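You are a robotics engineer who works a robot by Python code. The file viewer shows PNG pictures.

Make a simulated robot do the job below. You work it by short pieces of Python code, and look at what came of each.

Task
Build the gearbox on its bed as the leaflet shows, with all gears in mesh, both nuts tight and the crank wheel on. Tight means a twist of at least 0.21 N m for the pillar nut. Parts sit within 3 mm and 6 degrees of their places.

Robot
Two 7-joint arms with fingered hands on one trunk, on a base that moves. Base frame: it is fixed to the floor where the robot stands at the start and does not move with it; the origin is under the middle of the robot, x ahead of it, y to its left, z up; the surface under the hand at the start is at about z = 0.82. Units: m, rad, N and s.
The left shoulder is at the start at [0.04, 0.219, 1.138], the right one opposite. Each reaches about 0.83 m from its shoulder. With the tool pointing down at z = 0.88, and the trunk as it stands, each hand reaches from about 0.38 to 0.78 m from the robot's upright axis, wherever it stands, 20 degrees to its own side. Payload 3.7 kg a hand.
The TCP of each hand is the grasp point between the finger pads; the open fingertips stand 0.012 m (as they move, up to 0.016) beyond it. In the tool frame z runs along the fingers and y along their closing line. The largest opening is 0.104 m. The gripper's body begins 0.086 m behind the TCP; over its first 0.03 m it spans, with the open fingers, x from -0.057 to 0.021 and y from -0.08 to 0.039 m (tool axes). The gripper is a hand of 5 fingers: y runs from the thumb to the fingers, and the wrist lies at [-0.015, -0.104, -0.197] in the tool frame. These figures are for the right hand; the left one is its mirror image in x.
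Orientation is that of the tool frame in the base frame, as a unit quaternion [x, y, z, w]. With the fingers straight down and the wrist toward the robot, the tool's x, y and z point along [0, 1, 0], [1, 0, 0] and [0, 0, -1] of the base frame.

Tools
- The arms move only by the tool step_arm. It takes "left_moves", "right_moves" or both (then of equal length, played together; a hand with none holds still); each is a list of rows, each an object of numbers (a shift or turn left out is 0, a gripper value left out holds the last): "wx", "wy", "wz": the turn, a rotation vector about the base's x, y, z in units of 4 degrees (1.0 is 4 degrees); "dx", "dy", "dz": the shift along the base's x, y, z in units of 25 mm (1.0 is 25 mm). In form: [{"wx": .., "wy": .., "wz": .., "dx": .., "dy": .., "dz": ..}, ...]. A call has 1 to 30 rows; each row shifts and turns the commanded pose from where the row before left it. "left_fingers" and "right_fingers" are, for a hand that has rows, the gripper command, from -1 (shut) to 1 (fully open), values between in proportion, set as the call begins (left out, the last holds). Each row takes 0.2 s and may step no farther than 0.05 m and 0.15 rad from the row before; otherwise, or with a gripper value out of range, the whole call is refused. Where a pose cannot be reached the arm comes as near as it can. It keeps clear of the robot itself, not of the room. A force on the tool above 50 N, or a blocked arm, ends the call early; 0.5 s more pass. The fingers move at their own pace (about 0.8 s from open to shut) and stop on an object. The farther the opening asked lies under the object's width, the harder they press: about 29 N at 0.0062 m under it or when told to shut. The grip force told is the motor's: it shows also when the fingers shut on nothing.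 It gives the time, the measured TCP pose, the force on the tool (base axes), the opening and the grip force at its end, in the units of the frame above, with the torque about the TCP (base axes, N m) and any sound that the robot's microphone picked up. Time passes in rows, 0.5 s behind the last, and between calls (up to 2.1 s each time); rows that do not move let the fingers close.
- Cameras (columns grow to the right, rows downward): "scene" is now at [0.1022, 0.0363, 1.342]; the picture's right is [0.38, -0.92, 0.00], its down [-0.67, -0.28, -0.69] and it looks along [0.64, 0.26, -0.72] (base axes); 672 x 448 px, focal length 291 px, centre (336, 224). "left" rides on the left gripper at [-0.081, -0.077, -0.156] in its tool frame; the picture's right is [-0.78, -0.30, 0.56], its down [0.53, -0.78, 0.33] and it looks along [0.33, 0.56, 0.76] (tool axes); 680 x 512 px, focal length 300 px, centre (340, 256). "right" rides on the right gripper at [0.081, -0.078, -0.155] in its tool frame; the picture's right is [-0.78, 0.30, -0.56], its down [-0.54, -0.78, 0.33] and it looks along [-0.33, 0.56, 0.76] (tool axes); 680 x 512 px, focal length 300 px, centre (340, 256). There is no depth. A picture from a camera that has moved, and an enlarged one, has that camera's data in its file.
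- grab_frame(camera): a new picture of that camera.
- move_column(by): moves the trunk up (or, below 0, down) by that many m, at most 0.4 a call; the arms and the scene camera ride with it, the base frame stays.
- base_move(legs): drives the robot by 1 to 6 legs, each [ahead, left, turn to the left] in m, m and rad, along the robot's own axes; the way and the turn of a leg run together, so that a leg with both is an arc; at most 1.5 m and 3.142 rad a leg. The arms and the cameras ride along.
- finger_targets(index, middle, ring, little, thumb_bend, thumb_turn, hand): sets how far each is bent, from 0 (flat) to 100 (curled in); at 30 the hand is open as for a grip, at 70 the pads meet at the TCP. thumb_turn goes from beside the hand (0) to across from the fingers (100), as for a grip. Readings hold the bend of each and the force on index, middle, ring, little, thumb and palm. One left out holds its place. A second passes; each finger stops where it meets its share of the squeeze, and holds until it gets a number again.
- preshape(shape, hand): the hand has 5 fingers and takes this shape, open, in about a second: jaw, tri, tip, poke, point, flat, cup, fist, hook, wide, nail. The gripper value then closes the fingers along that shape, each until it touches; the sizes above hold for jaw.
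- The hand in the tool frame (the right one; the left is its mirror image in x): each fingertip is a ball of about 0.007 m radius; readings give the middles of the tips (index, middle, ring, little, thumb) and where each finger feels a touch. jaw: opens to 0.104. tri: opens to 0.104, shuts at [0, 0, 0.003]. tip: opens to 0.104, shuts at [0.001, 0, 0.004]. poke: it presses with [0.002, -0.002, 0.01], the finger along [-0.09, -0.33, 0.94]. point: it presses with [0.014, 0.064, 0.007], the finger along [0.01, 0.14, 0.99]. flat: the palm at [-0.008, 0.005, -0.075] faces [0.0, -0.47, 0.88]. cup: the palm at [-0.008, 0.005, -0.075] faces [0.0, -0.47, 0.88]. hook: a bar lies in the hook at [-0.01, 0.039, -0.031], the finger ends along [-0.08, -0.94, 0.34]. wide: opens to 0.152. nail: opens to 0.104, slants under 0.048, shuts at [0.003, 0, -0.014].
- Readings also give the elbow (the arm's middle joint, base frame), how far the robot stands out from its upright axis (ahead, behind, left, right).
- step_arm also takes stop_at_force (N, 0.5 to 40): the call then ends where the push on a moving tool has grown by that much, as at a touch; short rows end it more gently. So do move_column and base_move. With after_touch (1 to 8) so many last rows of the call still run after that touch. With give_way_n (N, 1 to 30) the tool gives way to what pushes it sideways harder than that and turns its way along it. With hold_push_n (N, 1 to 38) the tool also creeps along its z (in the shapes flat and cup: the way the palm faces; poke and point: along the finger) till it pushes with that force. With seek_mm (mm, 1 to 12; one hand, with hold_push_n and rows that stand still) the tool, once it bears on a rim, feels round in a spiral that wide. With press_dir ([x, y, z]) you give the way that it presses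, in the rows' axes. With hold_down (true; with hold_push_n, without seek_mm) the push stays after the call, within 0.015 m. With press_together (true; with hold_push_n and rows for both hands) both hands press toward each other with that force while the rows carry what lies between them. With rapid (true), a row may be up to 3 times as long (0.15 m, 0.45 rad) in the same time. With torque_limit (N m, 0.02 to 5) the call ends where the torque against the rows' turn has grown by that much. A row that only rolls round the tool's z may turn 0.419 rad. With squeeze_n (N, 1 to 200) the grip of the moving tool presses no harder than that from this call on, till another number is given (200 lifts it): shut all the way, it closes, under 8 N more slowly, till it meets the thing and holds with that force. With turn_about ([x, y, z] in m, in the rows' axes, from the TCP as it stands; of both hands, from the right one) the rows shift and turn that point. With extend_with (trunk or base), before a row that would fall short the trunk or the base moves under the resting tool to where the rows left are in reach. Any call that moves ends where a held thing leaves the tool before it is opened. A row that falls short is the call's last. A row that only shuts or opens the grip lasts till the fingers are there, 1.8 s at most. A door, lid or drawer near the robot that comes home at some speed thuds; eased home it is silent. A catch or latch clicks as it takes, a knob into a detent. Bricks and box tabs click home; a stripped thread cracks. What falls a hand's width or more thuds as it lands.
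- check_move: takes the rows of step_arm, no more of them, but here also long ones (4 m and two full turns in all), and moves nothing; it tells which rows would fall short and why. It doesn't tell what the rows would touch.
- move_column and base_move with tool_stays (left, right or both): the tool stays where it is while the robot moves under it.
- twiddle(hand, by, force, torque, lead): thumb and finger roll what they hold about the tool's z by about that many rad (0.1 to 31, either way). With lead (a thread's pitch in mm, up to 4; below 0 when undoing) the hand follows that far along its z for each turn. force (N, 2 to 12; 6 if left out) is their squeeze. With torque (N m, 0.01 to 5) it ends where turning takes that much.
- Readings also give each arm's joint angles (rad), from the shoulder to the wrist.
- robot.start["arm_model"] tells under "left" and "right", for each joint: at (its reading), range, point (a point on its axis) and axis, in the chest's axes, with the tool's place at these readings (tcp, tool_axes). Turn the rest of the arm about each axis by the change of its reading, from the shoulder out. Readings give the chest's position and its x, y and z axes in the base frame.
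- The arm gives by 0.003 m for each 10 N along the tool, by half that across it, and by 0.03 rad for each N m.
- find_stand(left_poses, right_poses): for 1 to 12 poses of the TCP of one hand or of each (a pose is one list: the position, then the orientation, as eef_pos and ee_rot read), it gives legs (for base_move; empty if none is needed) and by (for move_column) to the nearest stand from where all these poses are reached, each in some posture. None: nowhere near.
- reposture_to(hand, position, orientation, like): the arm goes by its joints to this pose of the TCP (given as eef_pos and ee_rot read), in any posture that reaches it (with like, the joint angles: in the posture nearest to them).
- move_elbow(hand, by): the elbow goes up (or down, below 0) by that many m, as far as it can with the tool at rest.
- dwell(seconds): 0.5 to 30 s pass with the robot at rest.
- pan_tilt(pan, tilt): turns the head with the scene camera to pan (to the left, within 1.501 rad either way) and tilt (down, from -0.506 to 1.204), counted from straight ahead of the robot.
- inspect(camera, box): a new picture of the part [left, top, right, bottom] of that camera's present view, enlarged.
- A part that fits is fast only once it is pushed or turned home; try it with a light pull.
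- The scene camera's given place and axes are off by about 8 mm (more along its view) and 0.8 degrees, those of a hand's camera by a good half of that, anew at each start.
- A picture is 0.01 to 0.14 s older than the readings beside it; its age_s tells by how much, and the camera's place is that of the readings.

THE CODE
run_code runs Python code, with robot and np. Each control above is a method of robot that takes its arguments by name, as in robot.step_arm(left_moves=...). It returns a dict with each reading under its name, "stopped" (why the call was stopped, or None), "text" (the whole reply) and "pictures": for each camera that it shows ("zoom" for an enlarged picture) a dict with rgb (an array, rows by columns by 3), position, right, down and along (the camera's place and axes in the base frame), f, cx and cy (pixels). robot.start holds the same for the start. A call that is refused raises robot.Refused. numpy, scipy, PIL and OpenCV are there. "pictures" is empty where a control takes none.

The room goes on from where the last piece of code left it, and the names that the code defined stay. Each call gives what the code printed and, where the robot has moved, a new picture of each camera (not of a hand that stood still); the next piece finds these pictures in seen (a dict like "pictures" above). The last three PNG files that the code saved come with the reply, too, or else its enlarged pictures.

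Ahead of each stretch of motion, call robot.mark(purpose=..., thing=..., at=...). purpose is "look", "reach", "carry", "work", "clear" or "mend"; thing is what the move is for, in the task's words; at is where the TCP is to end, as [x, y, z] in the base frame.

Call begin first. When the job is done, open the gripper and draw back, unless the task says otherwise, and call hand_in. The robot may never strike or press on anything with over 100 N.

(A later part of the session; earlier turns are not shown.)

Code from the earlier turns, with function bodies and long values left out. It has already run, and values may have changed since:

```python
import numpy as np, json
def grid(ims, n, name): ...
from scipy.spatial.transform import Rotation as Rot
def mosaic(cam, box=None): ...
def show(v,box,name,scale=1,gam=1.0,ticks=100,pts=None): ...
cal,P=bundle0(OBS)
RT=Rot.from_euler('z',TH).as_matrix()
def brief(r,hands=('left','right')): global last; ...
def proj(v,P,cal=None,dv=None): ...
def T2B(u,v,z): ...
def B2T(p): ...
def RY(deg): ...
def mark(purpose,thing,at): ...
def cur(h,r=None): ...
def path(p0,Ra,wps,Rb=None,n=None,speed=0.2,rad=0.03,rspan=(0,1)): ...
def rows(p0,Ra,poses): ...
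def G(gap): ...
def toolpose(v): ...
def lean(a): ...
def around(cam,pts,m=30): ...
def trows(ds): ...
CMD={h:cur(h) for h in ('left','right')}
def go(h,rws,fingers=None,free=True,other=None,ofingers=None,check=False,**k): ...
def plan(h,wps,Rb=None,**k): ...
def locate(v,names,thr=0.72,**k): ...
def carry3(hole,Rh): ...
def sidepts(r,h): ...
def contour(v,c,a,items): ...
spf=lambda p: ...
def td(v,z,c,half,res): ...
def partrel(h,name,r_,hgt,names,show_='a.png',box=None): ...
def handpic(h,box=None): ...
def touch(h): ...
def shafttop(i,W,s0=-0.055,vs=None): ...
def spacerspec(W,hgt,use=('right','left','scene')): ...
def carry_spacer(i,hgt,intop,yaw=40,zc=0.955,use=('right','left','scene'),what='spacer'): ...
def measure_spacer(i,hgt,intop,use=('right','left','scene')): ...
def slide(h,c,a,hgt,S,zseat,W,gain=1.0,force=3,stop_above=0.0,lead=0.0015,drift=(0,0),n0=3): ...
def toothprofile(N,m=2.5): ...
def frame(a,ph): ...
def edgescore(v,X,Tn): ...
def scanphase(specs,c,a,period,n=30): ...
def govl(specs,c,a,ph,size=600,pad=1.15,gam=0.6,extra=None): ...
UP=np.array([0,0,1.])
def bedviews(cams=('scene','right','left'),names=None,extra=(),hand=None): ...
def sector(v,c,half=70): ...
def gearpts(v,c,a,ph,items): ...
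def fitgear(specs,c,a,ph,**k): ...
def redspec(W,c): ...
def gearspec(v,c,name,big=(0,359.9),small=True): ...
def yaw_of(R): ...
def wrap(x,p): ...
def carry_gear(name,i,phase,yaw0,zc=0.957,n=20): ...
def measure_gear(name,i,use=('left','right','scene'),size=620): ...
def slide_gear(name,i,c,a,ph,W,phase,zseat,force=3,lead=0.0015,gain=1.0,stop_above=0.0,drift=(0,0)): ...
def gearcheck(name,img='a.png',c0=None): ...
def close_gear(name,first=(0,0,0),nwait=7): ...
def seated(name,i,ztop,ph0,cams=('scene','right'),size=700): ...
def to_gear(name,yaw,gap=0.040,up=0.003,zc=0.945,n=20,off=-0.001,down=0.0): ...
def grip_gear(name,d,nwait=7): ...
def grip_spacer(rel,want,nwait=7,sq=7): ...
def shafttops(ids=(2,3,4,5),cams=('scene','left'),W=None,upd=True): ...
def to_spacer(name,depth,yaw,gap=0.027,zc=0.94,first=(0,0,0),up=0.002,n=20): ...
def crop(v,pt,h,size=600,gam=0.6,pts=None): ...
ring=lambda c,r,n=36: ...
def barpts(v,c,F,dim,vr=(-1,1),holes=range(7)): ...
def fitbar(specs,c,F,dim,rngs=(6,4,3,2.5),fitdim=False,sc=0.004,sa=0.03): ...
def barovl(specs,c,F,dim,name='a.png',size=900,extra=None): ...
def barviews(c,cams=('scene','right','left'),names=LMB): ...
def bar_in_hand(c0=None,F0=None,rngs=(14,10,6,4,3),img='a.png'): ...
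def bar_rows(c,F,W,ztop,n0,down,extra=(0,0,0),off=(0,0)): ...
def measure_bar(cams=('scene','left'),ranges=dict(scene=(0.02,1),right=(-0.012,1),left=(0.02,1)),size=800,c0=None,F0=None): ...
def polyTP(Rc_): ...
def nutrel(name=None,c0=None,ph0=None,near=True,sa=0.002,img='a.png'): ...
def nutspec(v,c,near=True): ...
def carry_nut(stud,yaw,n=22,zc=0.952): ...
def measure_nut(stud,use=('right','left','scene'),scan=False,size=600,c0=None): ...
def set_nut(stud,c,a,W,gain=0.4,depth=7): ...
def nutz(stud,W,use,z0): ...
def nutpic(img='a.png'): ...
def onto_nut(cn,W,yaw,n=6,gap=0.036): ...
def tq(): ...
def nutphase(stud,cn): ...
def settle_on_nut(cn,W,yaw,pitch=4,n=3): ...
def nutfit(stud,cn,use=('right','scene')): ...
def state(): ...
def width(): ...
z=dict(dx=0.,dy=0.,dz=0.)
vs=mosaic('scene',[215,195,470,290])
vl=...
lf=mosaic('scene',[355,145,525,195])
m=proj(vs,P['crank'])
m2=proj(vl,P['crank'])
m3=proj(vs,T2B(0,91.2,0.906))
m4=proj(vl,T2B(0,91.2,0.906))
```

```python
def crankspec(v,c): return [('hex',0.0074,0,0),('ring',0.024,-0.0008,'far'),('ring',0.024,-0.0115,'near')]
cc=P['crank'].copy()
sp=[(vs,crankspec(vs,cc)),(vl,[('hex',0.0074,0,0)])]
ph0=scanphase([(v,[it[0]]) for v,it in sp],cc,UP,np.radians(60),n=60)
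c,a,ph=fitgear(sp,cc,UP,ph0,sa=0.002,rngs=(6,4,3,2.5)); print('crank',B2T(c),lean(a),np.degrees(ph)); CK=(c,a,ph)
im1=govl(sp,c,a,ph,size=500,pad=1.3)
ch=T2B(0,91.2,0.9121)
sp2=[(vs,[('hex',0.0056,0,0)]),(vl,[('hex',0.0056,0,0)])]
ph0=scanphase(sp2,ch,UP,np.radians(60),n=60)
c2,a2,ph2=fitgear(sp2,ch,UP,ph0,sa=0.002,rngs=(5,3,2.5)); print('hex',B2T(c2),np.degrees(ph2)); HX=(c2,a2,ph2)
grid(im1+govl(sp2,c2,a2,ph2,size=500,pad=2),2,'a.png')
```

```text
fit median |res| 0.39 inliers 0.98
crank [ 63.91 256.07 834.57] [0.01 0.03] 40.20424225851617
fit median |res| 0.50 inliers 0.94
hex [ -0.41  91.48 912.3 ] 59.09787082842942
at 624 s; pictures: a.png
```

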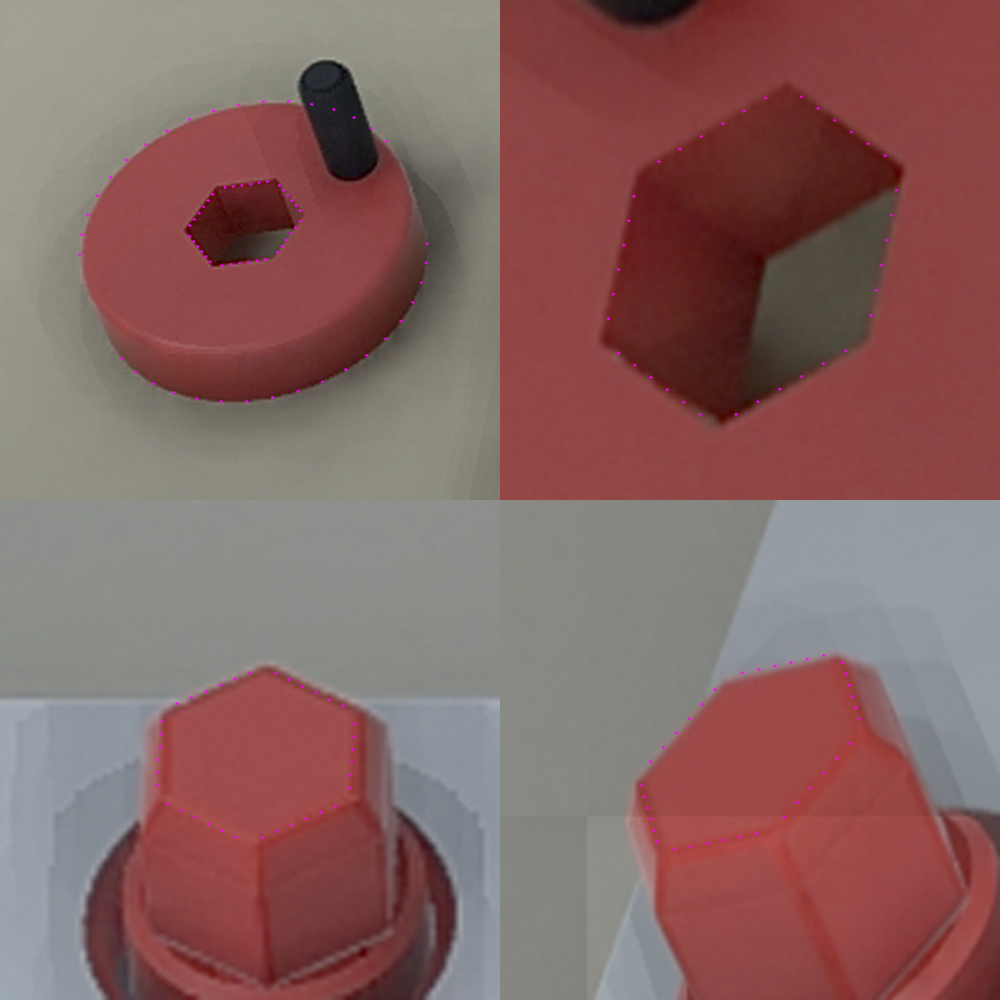

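```python
P['crank']=CK[0].copy()
t,R=cur('right'); CMD['right']=(t,R)
park=T2B(-65,-265,0.97)
mark('clear','right pillar nut',park)
rw=[z,z,z]+plan('right',[t+[0,0,0.045],park],RY(45),n=12,rspan=(0.25,1))
r=go('right',rw,fingers=G(0.04),check=True)
hov=T2B(63.9,256.1,0.850)
mark('reach','crank wheel',hov)
CMD['left']=cur('left')
r=go('left',plan('left',[T2B(63.9,256.1,0.90),hov],RY(2),n=12,rad=0.04,rspan=(0,0.75)),fingers=G(0.062),check=True); touch('left')
print(B2T(cur('left')[0]))
```

```text
t 628.8 stopped: None
  right [ 0.4727 -0.0425  0.9728] [0.252 0.968 0.    0.002] F [-0.3, -0.1, 0.1] T [0.0, 0.01, 0.01] gap 0.0397 gf 0.0 ff [0.1, 0.0, 0.0, 0.0, 0.0, 0.0]
   ["right joints allow a turn about the tool's z of: [2.793, -3.142]"]
   meas-cmd [ 0.2 -4.7  2.8] [-2. -3. -5.]
t 632.3 stopped: None
  left [0.452  0.4984 0.849 ] [ 0.587  0.81  -0.001 -0.001] F [-0.3, 0.3, -0.4] T [-0.01, 0.0, -0.04] gap 0.0623 gf 0.0 ff [0.0, 0.0, 0.0, 0.1, 0.1, 0.0]
   ["left joints allow a turn about the tool's z of: [3.665, -2.094]"]
   meas-cmd [ 1.4 -0.4 -1. ] [0. 3. 1.]
   tips [ -7.8  37.6   3.1   9.   38.    3.9  -0.5 -39.4   2.7] bend [46.0, 46.0, 95.0, 96.0, 46.0, 100.0]
[ 65.31 255.71 849.  ]
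at 632 s; pictures: scene, right, left
```

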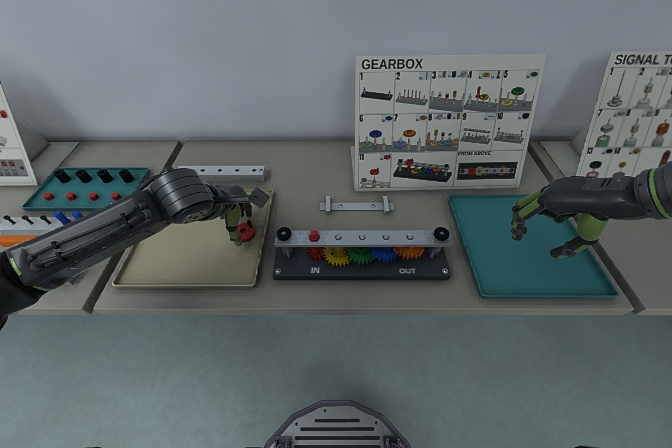

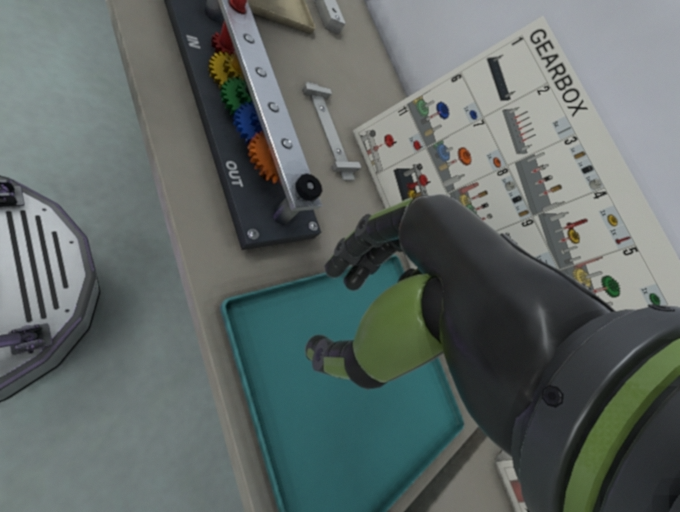

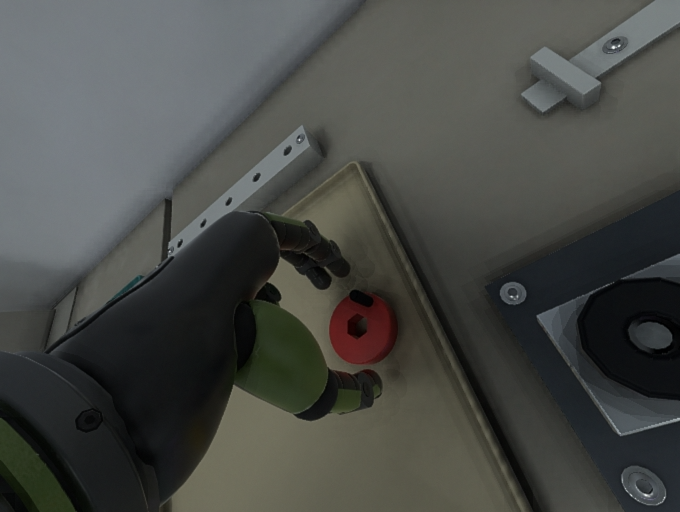

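```python
def crankfit(c0,ph0,h='left',sa=0.003,items=None,others=(),img='a.png',rngs=(12,8,5,3,2.5),v=None):
    if v is None:
        v=around(h,[c0+RT@np.array([a_,b_,zz]) for a_ in (-.03,.03) for b_ in (-.03,.03) for zz in (-0.015,0.02)],m=8); v['dv']=np.zeros(6)
    sp=[(v,items or crankspec(v,c0))]+list(others)
    c,a,ph=fitgear(sp,c0,UP,ph0,sa=sa,rngs=rngs)
    t,R=toolpose(v); print('crank',B2T(c),'lean',lean(a),'phase %.1f'%np.degrees(ph),'inhand',R.T@(c-t)*1000,'yaw %.1f'%yaw_of(R))
    grid(govl(sp,c,a,ph,size=700,pad=1.5),len(sp),img); return c,a,ph,v
c,a,ph,v=crankfit(P['crank'],CK[2])
```

```text
fit median |res| 0.65 inliers 0.68
crank [ 64.69 256.72 834.05] lean [0.18 0.52] phase 39.5 inhand [ 0.2565 -1.5496 15.8233] yaw 1.8
at 632 s; pictures: a.png
```

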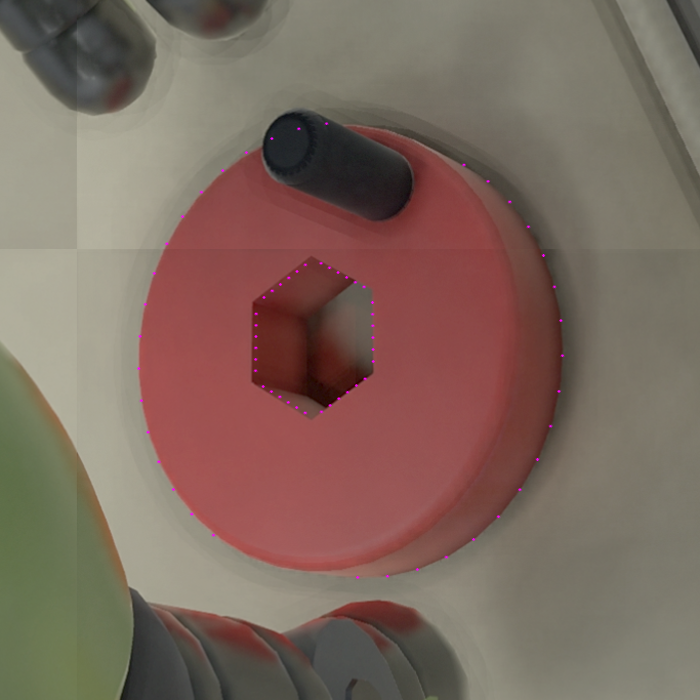

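```python
tcp,Rv=toolpose(v); t,R=cur('left')
d=c-Rv@np.array([0.3,0.3,2.8])/1000-tcp; print(d@RT*1000)
p0,Rc=CMD['left']
mark('reach','crank wheel',t+d)
r=go('left',rows(t,R,path(t,R,[t+d],R,n=4)),free=False,stop_at_force=3); touch('left'); print(B2T(cur('left')[0]))
c,a,ph,v=crankfit(c,ph,items=[('hex',0.0076,0,0),('ring',0.024,-0.001,'far'),('ring',0.024,-0.0113,'near')])
```

```text
[ -1.8949  -0.1277 -13.0163]
t 633.4 stopped: None
  left [0.4497 0.4992 0.8363] [ 0.587  0.81  -0.001 -0.001] F [-0.5, 0.6, 1.5] T [-0.02, -0.07, 0.0] gap 0.0623 gf 0.0 ff [0.0, 1.1, 0.1, 0.1, 0.1, 0.0]
   ['left_touch: [-, [0.0131, 0.0368, 0.0122], -, -, -]', "left joints allow a turn about the tool's z of: [3.665, -2.094]"]
   meas-cmd [ 0.8  1.3 -0.3] [0. 2. 0.]
   tips [ -7.8  37.6   3.1   9.   38.    3.9  -0.5 -39.4   2.7] bend [46.0, 46.0, 95.0, 96.0, 46.0, 100.0]
[ 63.32 257.11 836.3 ]
fit median |res| 0.41 inliers 0.96
crank [ 64.74 256.77 834.17] lean [0.34 0.94] phase 39.3 inhand [-1.3084  0.3226  1.2825] yaw 2.0
at 633 s; pictures: scene, left, a.png
```

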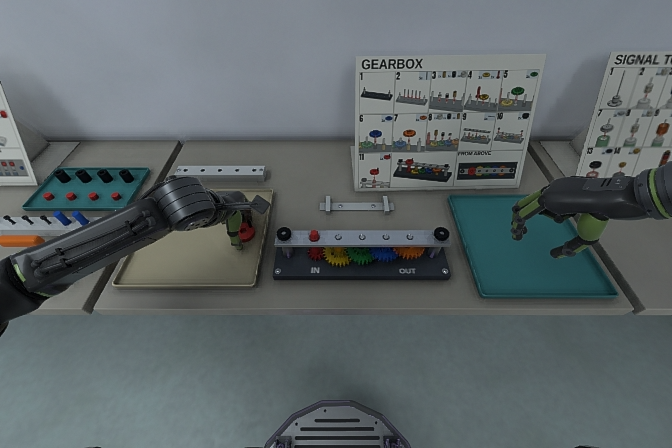

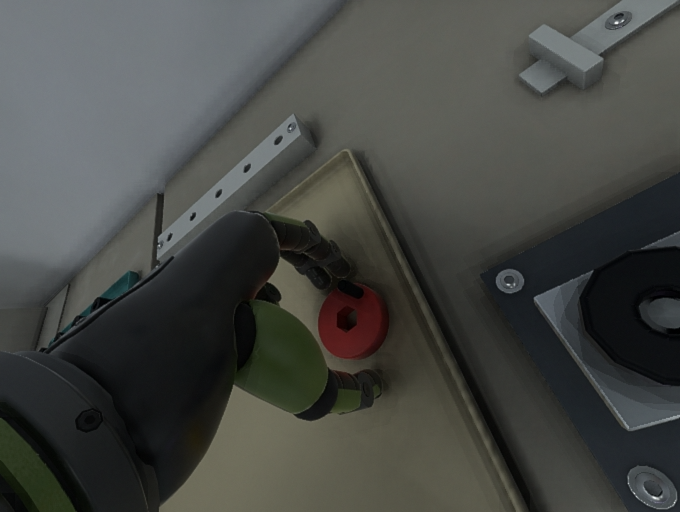

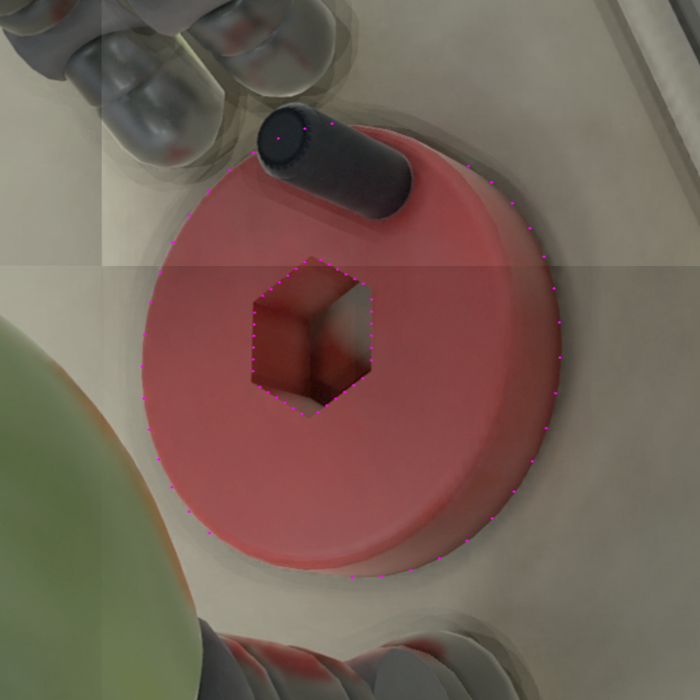

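```python
tcp,Rv=toolpose(v); p0,Rc=CMD['left']
d=c-Rv@np.array([0.0,0.3,2.6])/1000-tcp; print(d@RT*1000)
r=go('left',rows(p0,Rc,[(p0+d,Rc)])+[z]*5,fingers=-1,free=False,squeeze_n=8); touch('left'); print(last.get('left_touch'))
IT=[('hex',0.0076,0,0),('ring',0.024,-0.001,'far'),('ring',0.024,-0.0113,'near')]
c,a,ph,v=crankfit(c,ph,items=IT)
```

```text
[ 0.0719 -1.3048  1.3194]
t 635.0 stopped: None
  left [0.4492 0.4964 0.8367] [ 0.588  0.809 -0.002  0.   ] F [0.3, 0.4, 0.1] T [0.03, -0.04, -0.02] gap 0.0411 gf 8.2 ff [3.9, 3.4, 0.0, 0.0, 7.1, 0.0]
   ['left_mean force: [0.07, 0.16, 0.04]', 'left_touch: [[-0.0075, 0.0228, 0.0036], [0.006, 0.0215, 0.0041], -, -, [-0.0004, -0.0253, 0.0027]]', 'right_mean force: [-0.04, -0.06, -0.09]', "left joints allow a turn about the tool's z of: [3.665, -2.094]"]
   meas-cmd [-0.6  0.1 -1.2] [-3.  2. -2.]
   tips [ -8.7  26.2   4.3   8.5  26.5   3.2   0.  -29.8   3.1] bend [55.0, 55.0, 97.0, 99.0, 53.0, 100.0]
[[-0.0075, 0.0228, 0.0036], [0.006, 0.0215, 0.0041], None, None, [-0.0004, -0.0253, 0.0027]]
fit median |res| 0.69 inliers 0.72
crank [ 62.76 255.27 836.89] lean [-0.04  0.02] phase 37.9 inhand [ 0.4366 -0.0728 -0.3686] yaw 2.1
at 635 s; pictures: scene, left, a.png
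```

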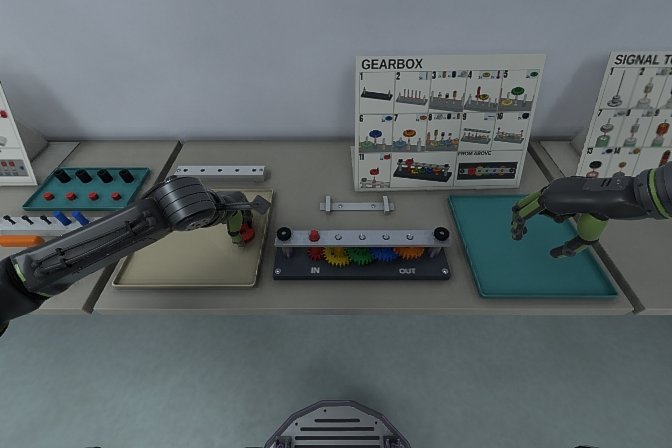

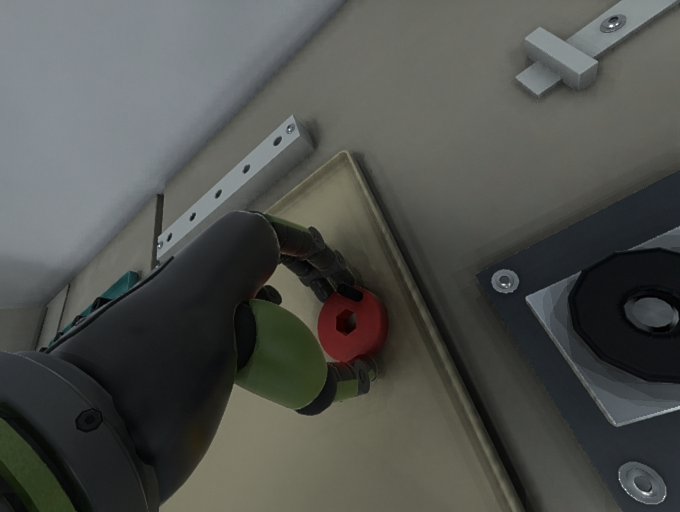

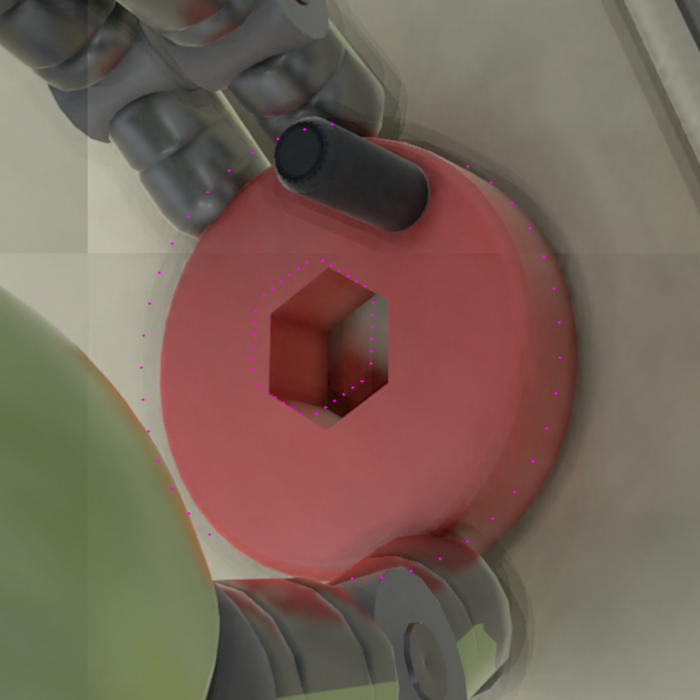

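```python
def crankauto(c0,ph0,v=None,span=3,h='left',sa=0.003,others=(),items=None):
    if v is None:
        v=around(h,[c0+RT@np.array([a_,b_,zz]) for a_ in (-.033,.033) for b_ in (-.033,.033) for zz in (-0.015,0.02)],m=8); v['dv']=np.zeros(6)
    it=items or IT; best=None
    for du in np.arange(-span,span+.1,0.5):
        for dv_ in np.arange(-span,span+.1,0.5):
            c1=c0+RT@np.array([du,dv_,0])/1000; s=edgescore(v,*gearpts(v,c1,UP,ph0,it))
            if best is None or s>best[0]: best=(s,c1)
    return crankfit(best[1],ph0,h=h,sa=sa,items=it,others=others,rngs=(6,4,3,2.5),v=v)
c0=T2B(*B2T(c)[:2],0.8342)
c,a,ph,v=crankauto(c0,np.radians(39.5),v=v)
```

```text
fit median |res| 0.36 inliers 0.88
crank [ 61.49 254.62 835.18] lean [0.33 1.15] phase 39.8 inhand [-0.1678 -1.3645  1.3513] yaw 2.1
at 635 s; pictures: a.png
```

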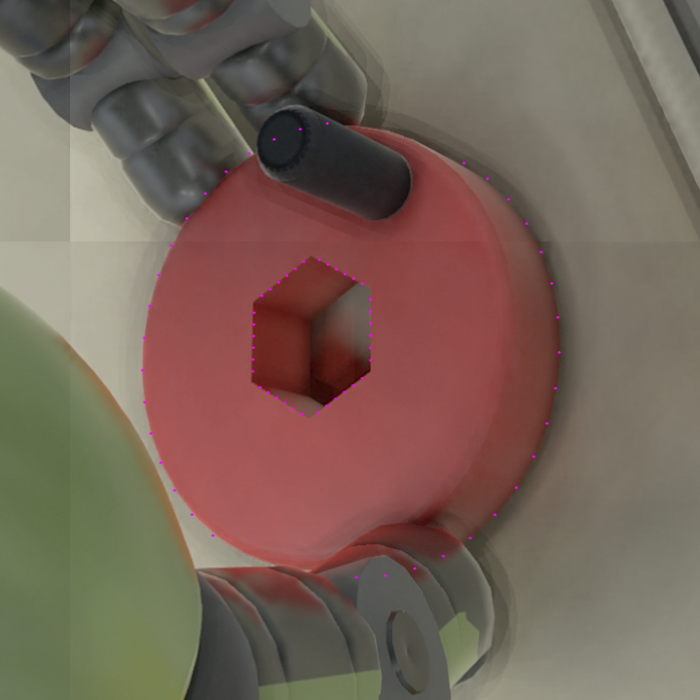

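```python
tcp,Rv=toolpose(v); CI=Rv.T@(c-tcp); CDP=np.degrees(ph)-yaw_of(Rv); print(CI*1000,CDP)
yawp=(np.degrees(HX[2])-60)-CDP; Rg=RY(yawp); print(yawp)
hx=T2B(-0.3,91.4,0.9122)
tg=hx+[0,0,0.018]-Rg@CI
mark('carry','crank wheel',hx-Rg@CI)
t,R=CMD['left']
r=go('left',plan('left',[np.r_[t[:2],0.955],np.r_[tg[:2],0.955],tg],Rg,n=20,rad=0.04,rspan=(0.2,0.85)),check=True); touch('left')
print(B2T(cur('left')[0]))
t,R=cur('left')
c,a,ph,v=crankauto(t+R@CI,np.radians(yaw_of(R)+CDP))
```

```text
[-0.1678 -1.3645  1.3513] 37.73294347286041
-38.63507264443099
t 639.5 stopped: None
  left [0.4357 0.3241 0.9295] [0.832 0.555 0.    0.001] F [-0.8, -0.1, 0.5] T [-0.04, 0.01, 0.01] gap 0.0398 gf 7.6 ff [3.5, 3.5, 0.0, 0.0, 7.1, 0.0]
   ['left_touch: [[-0.0077, 0.0209, 0.0036], [0.0057, 0.0213, 0.0047], -, -, [0.0006, -0.0252, 0.0029]]', "left joints allow a turn about the tool's z of: [3.491, -2.269]"]
   meas-cmd [ 0.4  2.1 -2.1] [-2. -1. -1.]
   tips [ -8.7  26.2   4.3   8.5  26.5   3.2  -0.6 -31.3   2.6] bend [56.0, 56.0, 100.0, 100.0, 53.0, 100.0]
[  1.32  92.76 929.5 ]
fit median |res| 0.32 inliers 0.90
crank [  0.87  95.4  928.49] lean [1.57 0.49] phase -1.2 inhand [-0.2825 -2.1664  1.4642] yaw -38.7
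at 639 s; pictures: scene, left, a.png
```

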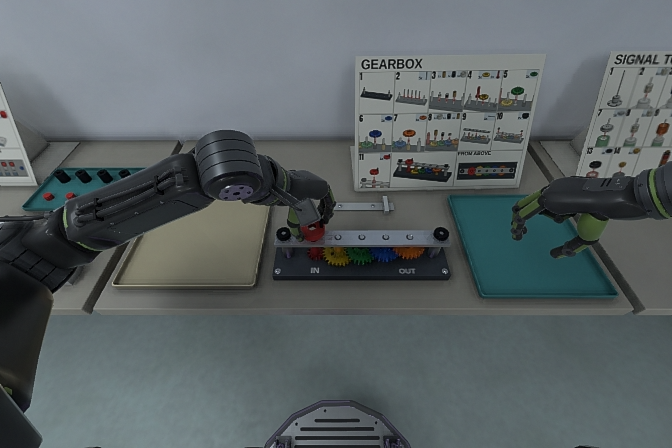

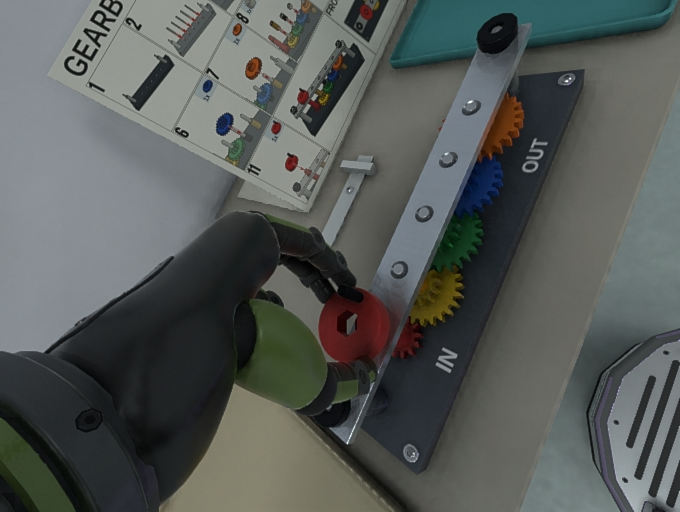

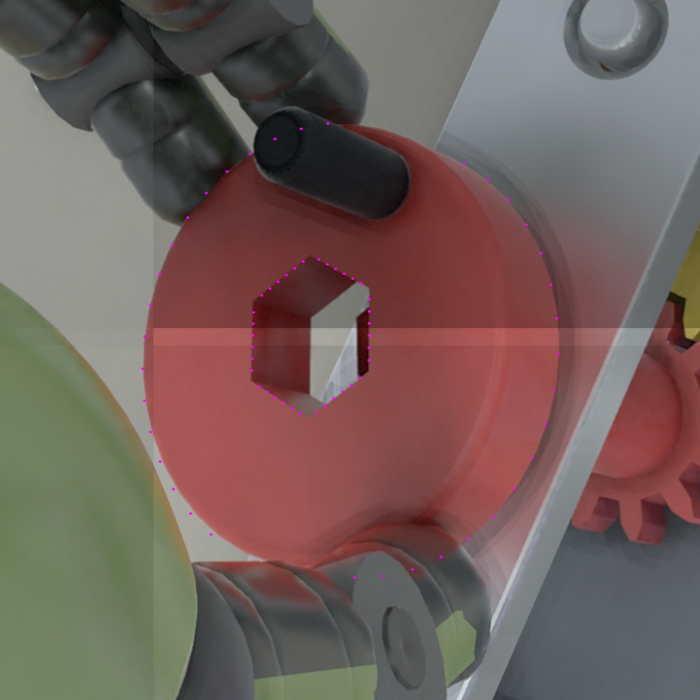

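```python
def crankviews(c0):
    box=[c0+RT@np.array([a_,b_,zz]) for a_ in (-.033,.033) for b_ in (-.033,.033) for zz in (-0.02,0.025)]
    W={}
    W['left']=around('left',box+[P[k] for k in ('sfl','sfr','IN','OUT')],m=18); locate(W['left'],['sfl','sfr','OUT','IN'])
    W['scene']=mosaic('scene',[262,195,470,290]); locate(W['scene'],['sfl','sfr','OUT','IN'])
    W['right']=around('right',box+[P[k] for k in ('sfl','sfr','sbr','IN','OUT')],m=12); locate(W['right'],['sfl','sfr','sbr','OUT','IN'])
    return W
W=crankviews(c)
def hspec(): return [('ring',0.024,-0.001,'far')]
sp=[(W['left'],IT),(W['scene'],[('ring',0.024,-0.0113,'near'),('hex',0.0076,0,0)])]
c,a,ph=fitgear(sp,c,UP,ph,sa=0.06,rngs=(8,6,4,3,2.5))
tcp,Rv=toolpose(W['left']); print('top',B2T(c),'bottom',B2T(c-a*0.012),'lean',lean(a),'ph',np.degrees(ph),'inhand',Rv.T@(c-tcp)*1000)
grid(govl(sp+[(W['right'],[('ring',0.024,-0.0113,'near')])],c,a,ph,size=600,pad=1.5,extra=[hx]),3,'a.png')
```

```text
left dv [-0.4  0.1  0.3 -0.  -1.8  0.1] {'sfl': 0.4, 'OUT': 0.2, 'IN': 0.9}
scene dv [ 0.2  0.   0.1 -0.   0.1 -0. ] {'sfl': 0.0, 'sfr': 0.1, 'OUT': 0.1, 'IN': 0.0}
right dv [-0.5  0.6 -0.1 -0.7 -0.4 -0.7] {'sfr': 0.2, 'sbr': 0.1, 'OUT': 0.1, 'IN': 0.1}
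fit median |res| 0.49 inliers 0.90
top [  0.55  93.67 928.08] bottom [  0.34  93.41 916.09] lean [0.99 1.24] ph -1.89011720089955 inhand [-0.1158 -2.0025  1.9016]
at 639 s; pictures: a.png
```

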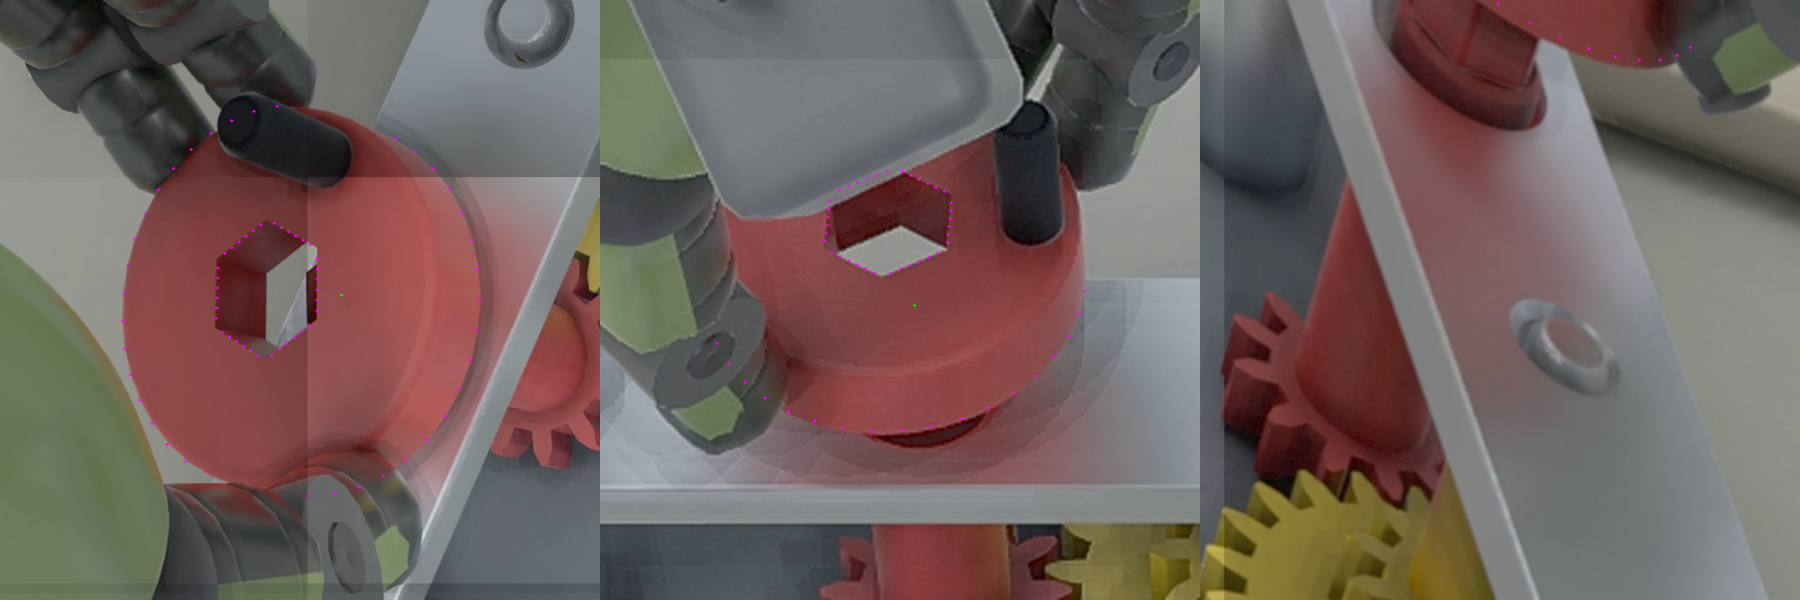

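```python
bot=c-a*0.012
dz_=Rot.from_euler('z',(HX[2]-np.radians(60))-ph).as_matrix()
ax=np.cross(a,UP); dR=dz_@Rot.from_rotvec(0.7*ax).as_matrix()
t,R=cur('left'); p0,Rc=CMD['left']
d1=hx+[0,0,0.0015]+dR@(tcp-bot)-tcp; print(d1@RT*1000,'cmd-meas',(p0-t)@RT*1000)
poses=[(t+d1*np.array([0.6,0.6,0.4]),Rot.from_rotvec(0.6*Rot.from_matrix(dR).as_rotvec()).as_matrix()@R),(t+d1,dR@R),(t+d1+[0,0,-0.002],dR@R),(t+d1+[0,0,-0.004],dR@R)]
r=go('left',rows(t,R,poses),free=False,stop_at_force=3); touch('left')
t2,R2=cur('left'); W=crankviews(c+(t2-t))
sp=[(W['left'],IT),(W['scene'],[('ring',0.024,-0.0113,'near'),('hex',0.0076,0,0)])]
c,a,ph=fitgear(sp,c+(t2-t),UP,ph,sa=0.06,rngs=(12,8,6,4,3,2.5))
tcp,Rv=toolpose(W['left']); print('top',B2T(c),'bottom',B2T(c-a*0.012),'lean',lean(a),'ph',np.degrees(ph),'inhand',Rv.T@(c-tcp)*1000)
grid(govl(sp,c,a,ph,size=700,pad=1.5,extra=[hx]),2,'a.png')
```

```text
[-0.791  -2.194  -2.3819] cmd-meas [-0.268  -1.2505  1.2308]
t 640.7 stopped: None
  left [0.4366 0.3206 0.9229] [ 0.828  0.561  0.008 -0.005] F [0.3, 0.5, -0.7] T [0.02, -0.02, -0.04] gap 0.0398 gf 7.4 ff [3.5, 3.6, 0.0, 0.0, 7.1, 0.0]
   ['left_touch: [[-0.0079, 0.0202, 0.0042], [0.0057, 0.021, 0.0036], -, -, [-0.0001, -0.0248, 0.0031]]', "left joints allow a turn about the tool's z of: [3.491, -2.269]"]
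   meas-cmd [ 1.  -0.2 -1.4] [-0.  0. -3.]
   tips [ -8.7  26.2   4.3   8.5  26.5   3.2  -0.6 -31.3   2.6] bend [56.0, 56.0, 100.0, 100.0, 53.0, 100.0]
left dv [-0.4  0.2 -0.6 -0.3 -0.8 -0.6] {'sfl': 0.4, 'OUT': 0.2, 'IN': 0.6}
scene dv [ 0.2  0.   0.2 -0.   0.1 -0. ] {'sfl': 0.1, 'sfr': 0.1, 'OUT': 0.0, 'IN': 0.0}
right dv [-0.5  0.6 -0.  -0.7 -0.4 -0.6] {'sfr': 0.2, 'sbr': 0.1, 'OUT': 0.2, 'IN': 0.1}
fit median |res| 0.49 inliers 0.81
top [ -0.81  90.56 922.06] bottom [ -0.92  90.38 910.06] lean [0.54 0.84] ph -0.6035981950766198 inhand [-0.3422 -2.1656  1.3863]
at 641 s; pictures: scene, left, a.png
```

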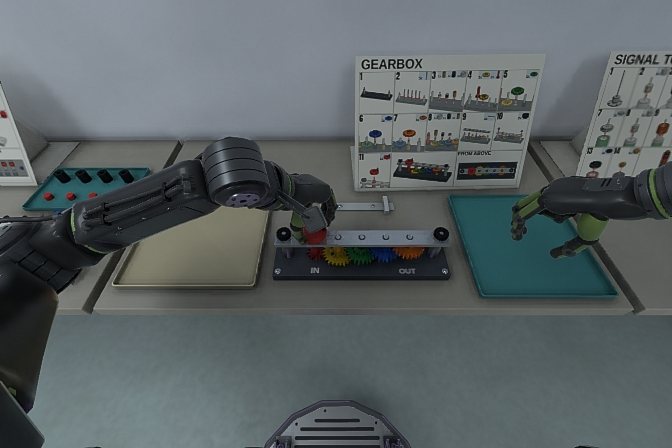

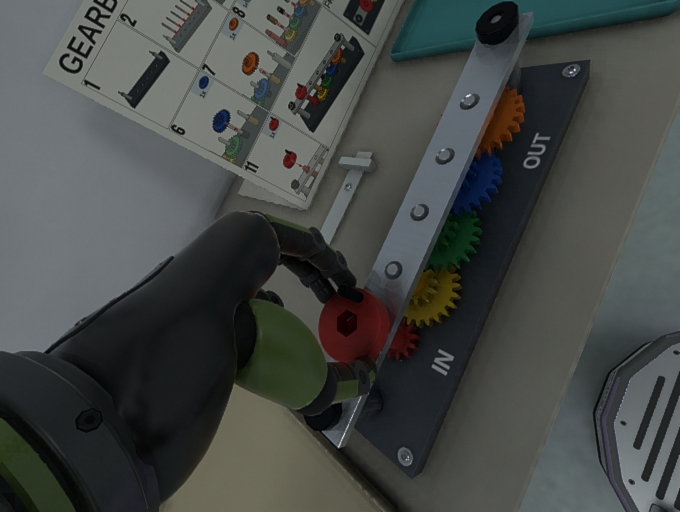

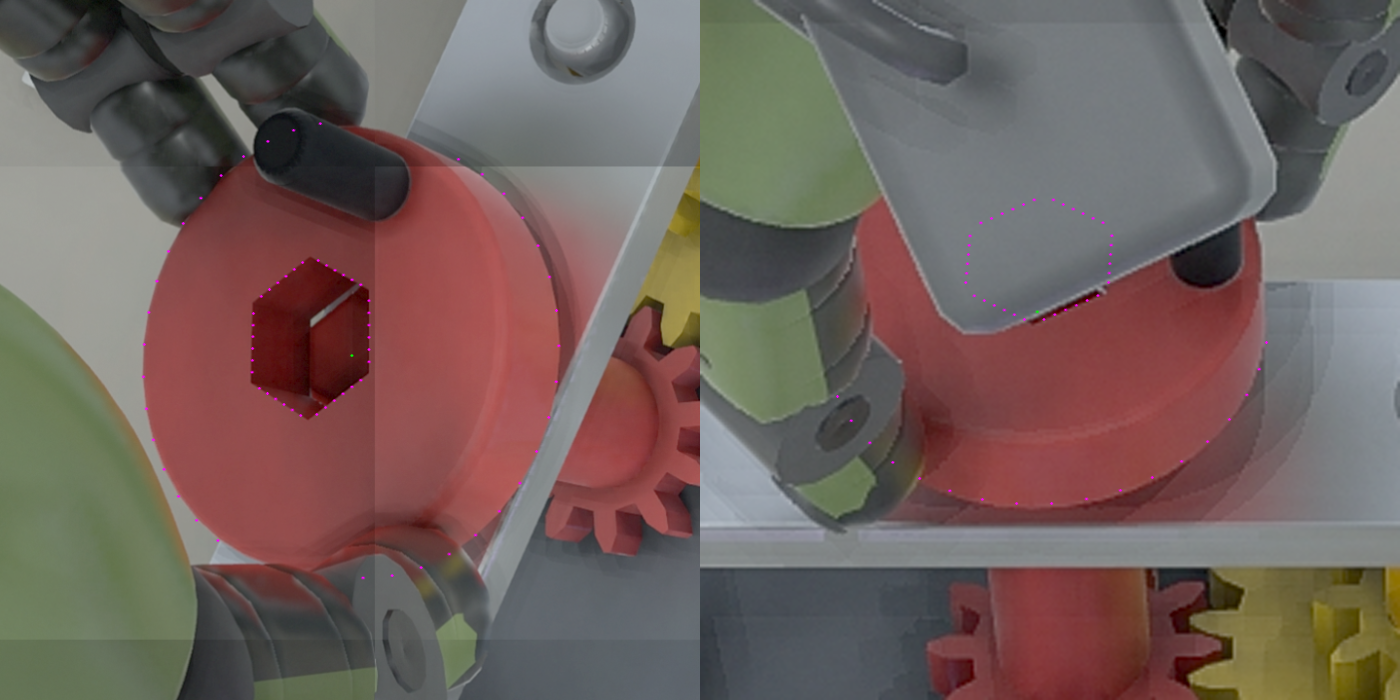

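```python
p0,Rc=CMD['left']
r=go('left',trows([(0.25,0.45,-2.2),(0.15,0.3,-2.4),(0,0,-2.4),(0,0,-2.0),(0,0,-1.5),(0,0,-1.2),(0,0,-1.0)]),free=False,stop_at_force=4); touch('left'); print(last.get('left_touch'))
t3,R3=cur('left'); print(B2T(t3)); W=crankviews(c+(t3-t2))
sp=[(W['left'],IT),(W['scene'],[('ring',0.024,-0.0113,'near')])]
c,a,ph=fitgear(sp,c+(t3-t2),UP,ph,sa=0.03,rngs=(12,8,6,4,3,2.5))
tcp,Rv=toolpose(W['left']); print('top',B2T(c),'bottom',B2T(c-a*0.012),'lean',lean(a),'ph',np.degrees(ph),'inhand',Rv.T@(c-tcp)*1000)
grid(govl(sp,c,a,ph,size=700,pad=1.5,extra=[hx]),2,'a.png')
```

```text
t 642.8 stopped: stopped in row 7 (left hand): the force on the tool changed by as much as was asked; the commanded pose now lies on the row's line, as far along as the tool got
  left [0.436  0.3217 0.9155] [ 0.828  0.561  0.008 -0.005] F [0.5, 0.1, 0.5] T [0.0, -0.04, 0.0] gap 0.0399 gf 7.7 ff [3.7, 3.6, 0.0, 0.0, 7.2, 0.0]
   ['left_touch: [[-0.0087, 0.0209, 0.0041], [0.006, 0.0205, 0.0043], -, -, [0.0002, -0.0241, 0.0025]]', "left joints allow a turn about the tool's z of: [3.491, -2.618]", "stopped in row 7 (left hand): the force on the tool changed by as much as was asked; the commanded pose now lies on the row's line, as far along as the tool got"]
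   tips [ -8.7  26.2   4.3   8.5  26.5   3.2  -0.6 -31.3   2.6] bend [56.0, 56.0, 100.0, 100.0, 53.0, 100.0]
[[-0.0087, 0.0209, 0.0041], [0.006, 0.0205, 0.0043], None, None, [0.0002, -0.0241, 0.0025]]
[  0.94  90.37 915.5 ]
left dv [-0.  -0.  -0.4  0.1 -0.7  0.5] {'sfl': 0.4, 'OUT': 0.2, 'IN': 1.0}
scene dv [ 0.2  0.   0.2 -0.   0.1 -0. ] {'sfl': 0.0, 'sfr': 0.1, 'OUT': 0.1, 'IN': 0.1}
right dv [-0.5  0.6 -0.1 -0.7 -0.4 -0.6] {'sfr': 0.1, 'sbr': 0.1, 'OUT': 0.1, 'IN': 0.1}
fit median |res| 0.46 inliers 0.96
top [ -0.29  91.62 912.69] bottom [ -0.42  91.41 900.69] lean [0.66 1.01] ph -0.6310451671205454 inhand [-0.1879 -2.0662  1.5536]
at 643 s; pictures: scene, left, a.png
```

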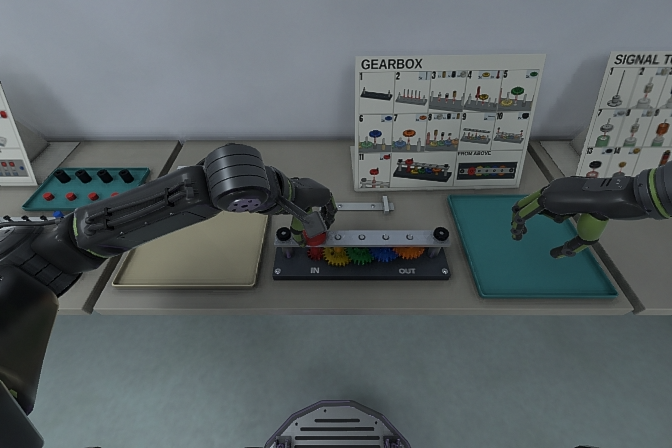

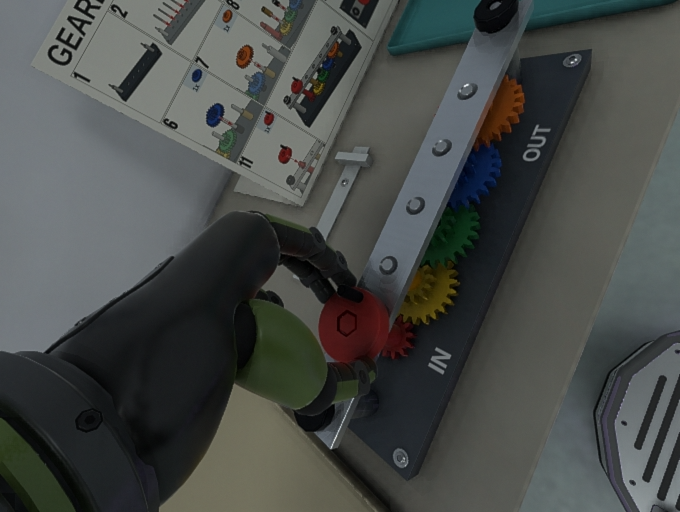

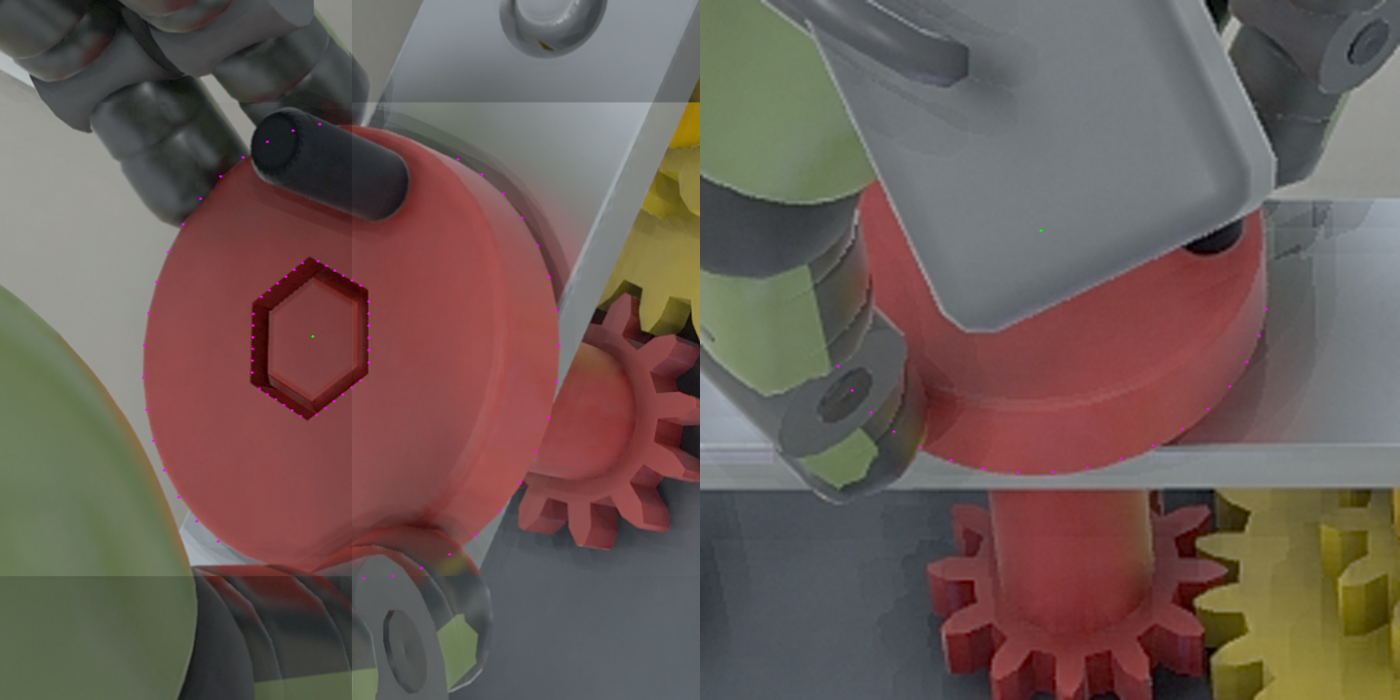

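```python
mark('work','crank wheel',t3-[0,0,0.001])
r=go('left',[z]*4,free=False,hold_push_n=5); print(B2T(cur('left')[0]),last.get('left_mean force'))
t4,R4=cur('left'); W=crankviews(c+[0,0,-0.0008])
sp=[(W['left'],IT),(W['scene'],[('ring',0.024,-0.0113,'near')])]
c,a,ph=fitgear(sp,c+[0,0,-0.0008],UP,ph,sa=0.03,rngs=(8,6,4,3,2.5))
print('top',B2T(c),'bottom',B2T(c-a*0.012),'lean',lean(a),'ph',np.degrees(ph))
if B2T(c)[2]<912.8:
    parkL=T2B(-55,300,0.985)
    mark('clear','crank wheel',parkL)
    rw=[z,z,z]+plan('left',[t4+[0,0,0.065],parkL],RY(-45),n=12,rspan=(0.3,1))
    r=go('left',rw,fingers=G(0.062),check=True)
```

```text
t 643.9 stopped: None
  left [0.4365 0.3218 0.9146] [ 0.828  0.561  0.009 -0.004] F [0.1, 0.1, 4.3] T [-0.03, 0.01, 0.02] gap 0.0411 gf 8.4 ff [4.2, 4.6, 0.1, 0.0, 8.2, 0.0]
   ['left_mean force: [-0.09, -0.05, 3.32]', 'left_touch: [[-0.007, 0.0207, 0.0041], [0.0056, 0.0211, 0.0034], -, -, [-0.0005, -0.0262, 0.0031]]', 'right_mean force: [0.11, -0.32, 0.05]', "left joints allow a turn about the tool's z of: [3.491, -2.618]"]
[  1.45  90.33 914.6 ] [-0.09, -0.05, 3.32]
left dv [ 0.4  0.  -2.1  0.5 -0.8 -0.3] {'sfl': 0.2, 'OUT': 0.5, 'IN': 1.1}
scene dv [ 0.2  0.1  0.2 -0.   0.1 -0. ] {'sfl': 0.1, 'sfr': 0.1, 'OUT': 0.1, 'IN': 0.1}
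right dv [-0.5  0.6  0.  -0.7 -0.5 -0.6] {'sfr': 0.2, 'sbr': 0.1, 'OUT': 0.2, 'IN': 0.0}
fit median |res| 0.43 inliers 0.89
top [ -0.33  91.39 912.88] bottom [ -0.54  91.35 900.88] lean [1.   0.19] ph 0.8277078753915839
at 644 s; pictures: scene, 4030_zoom.png, 4031_zoom.png, 4032_zoom.png
```

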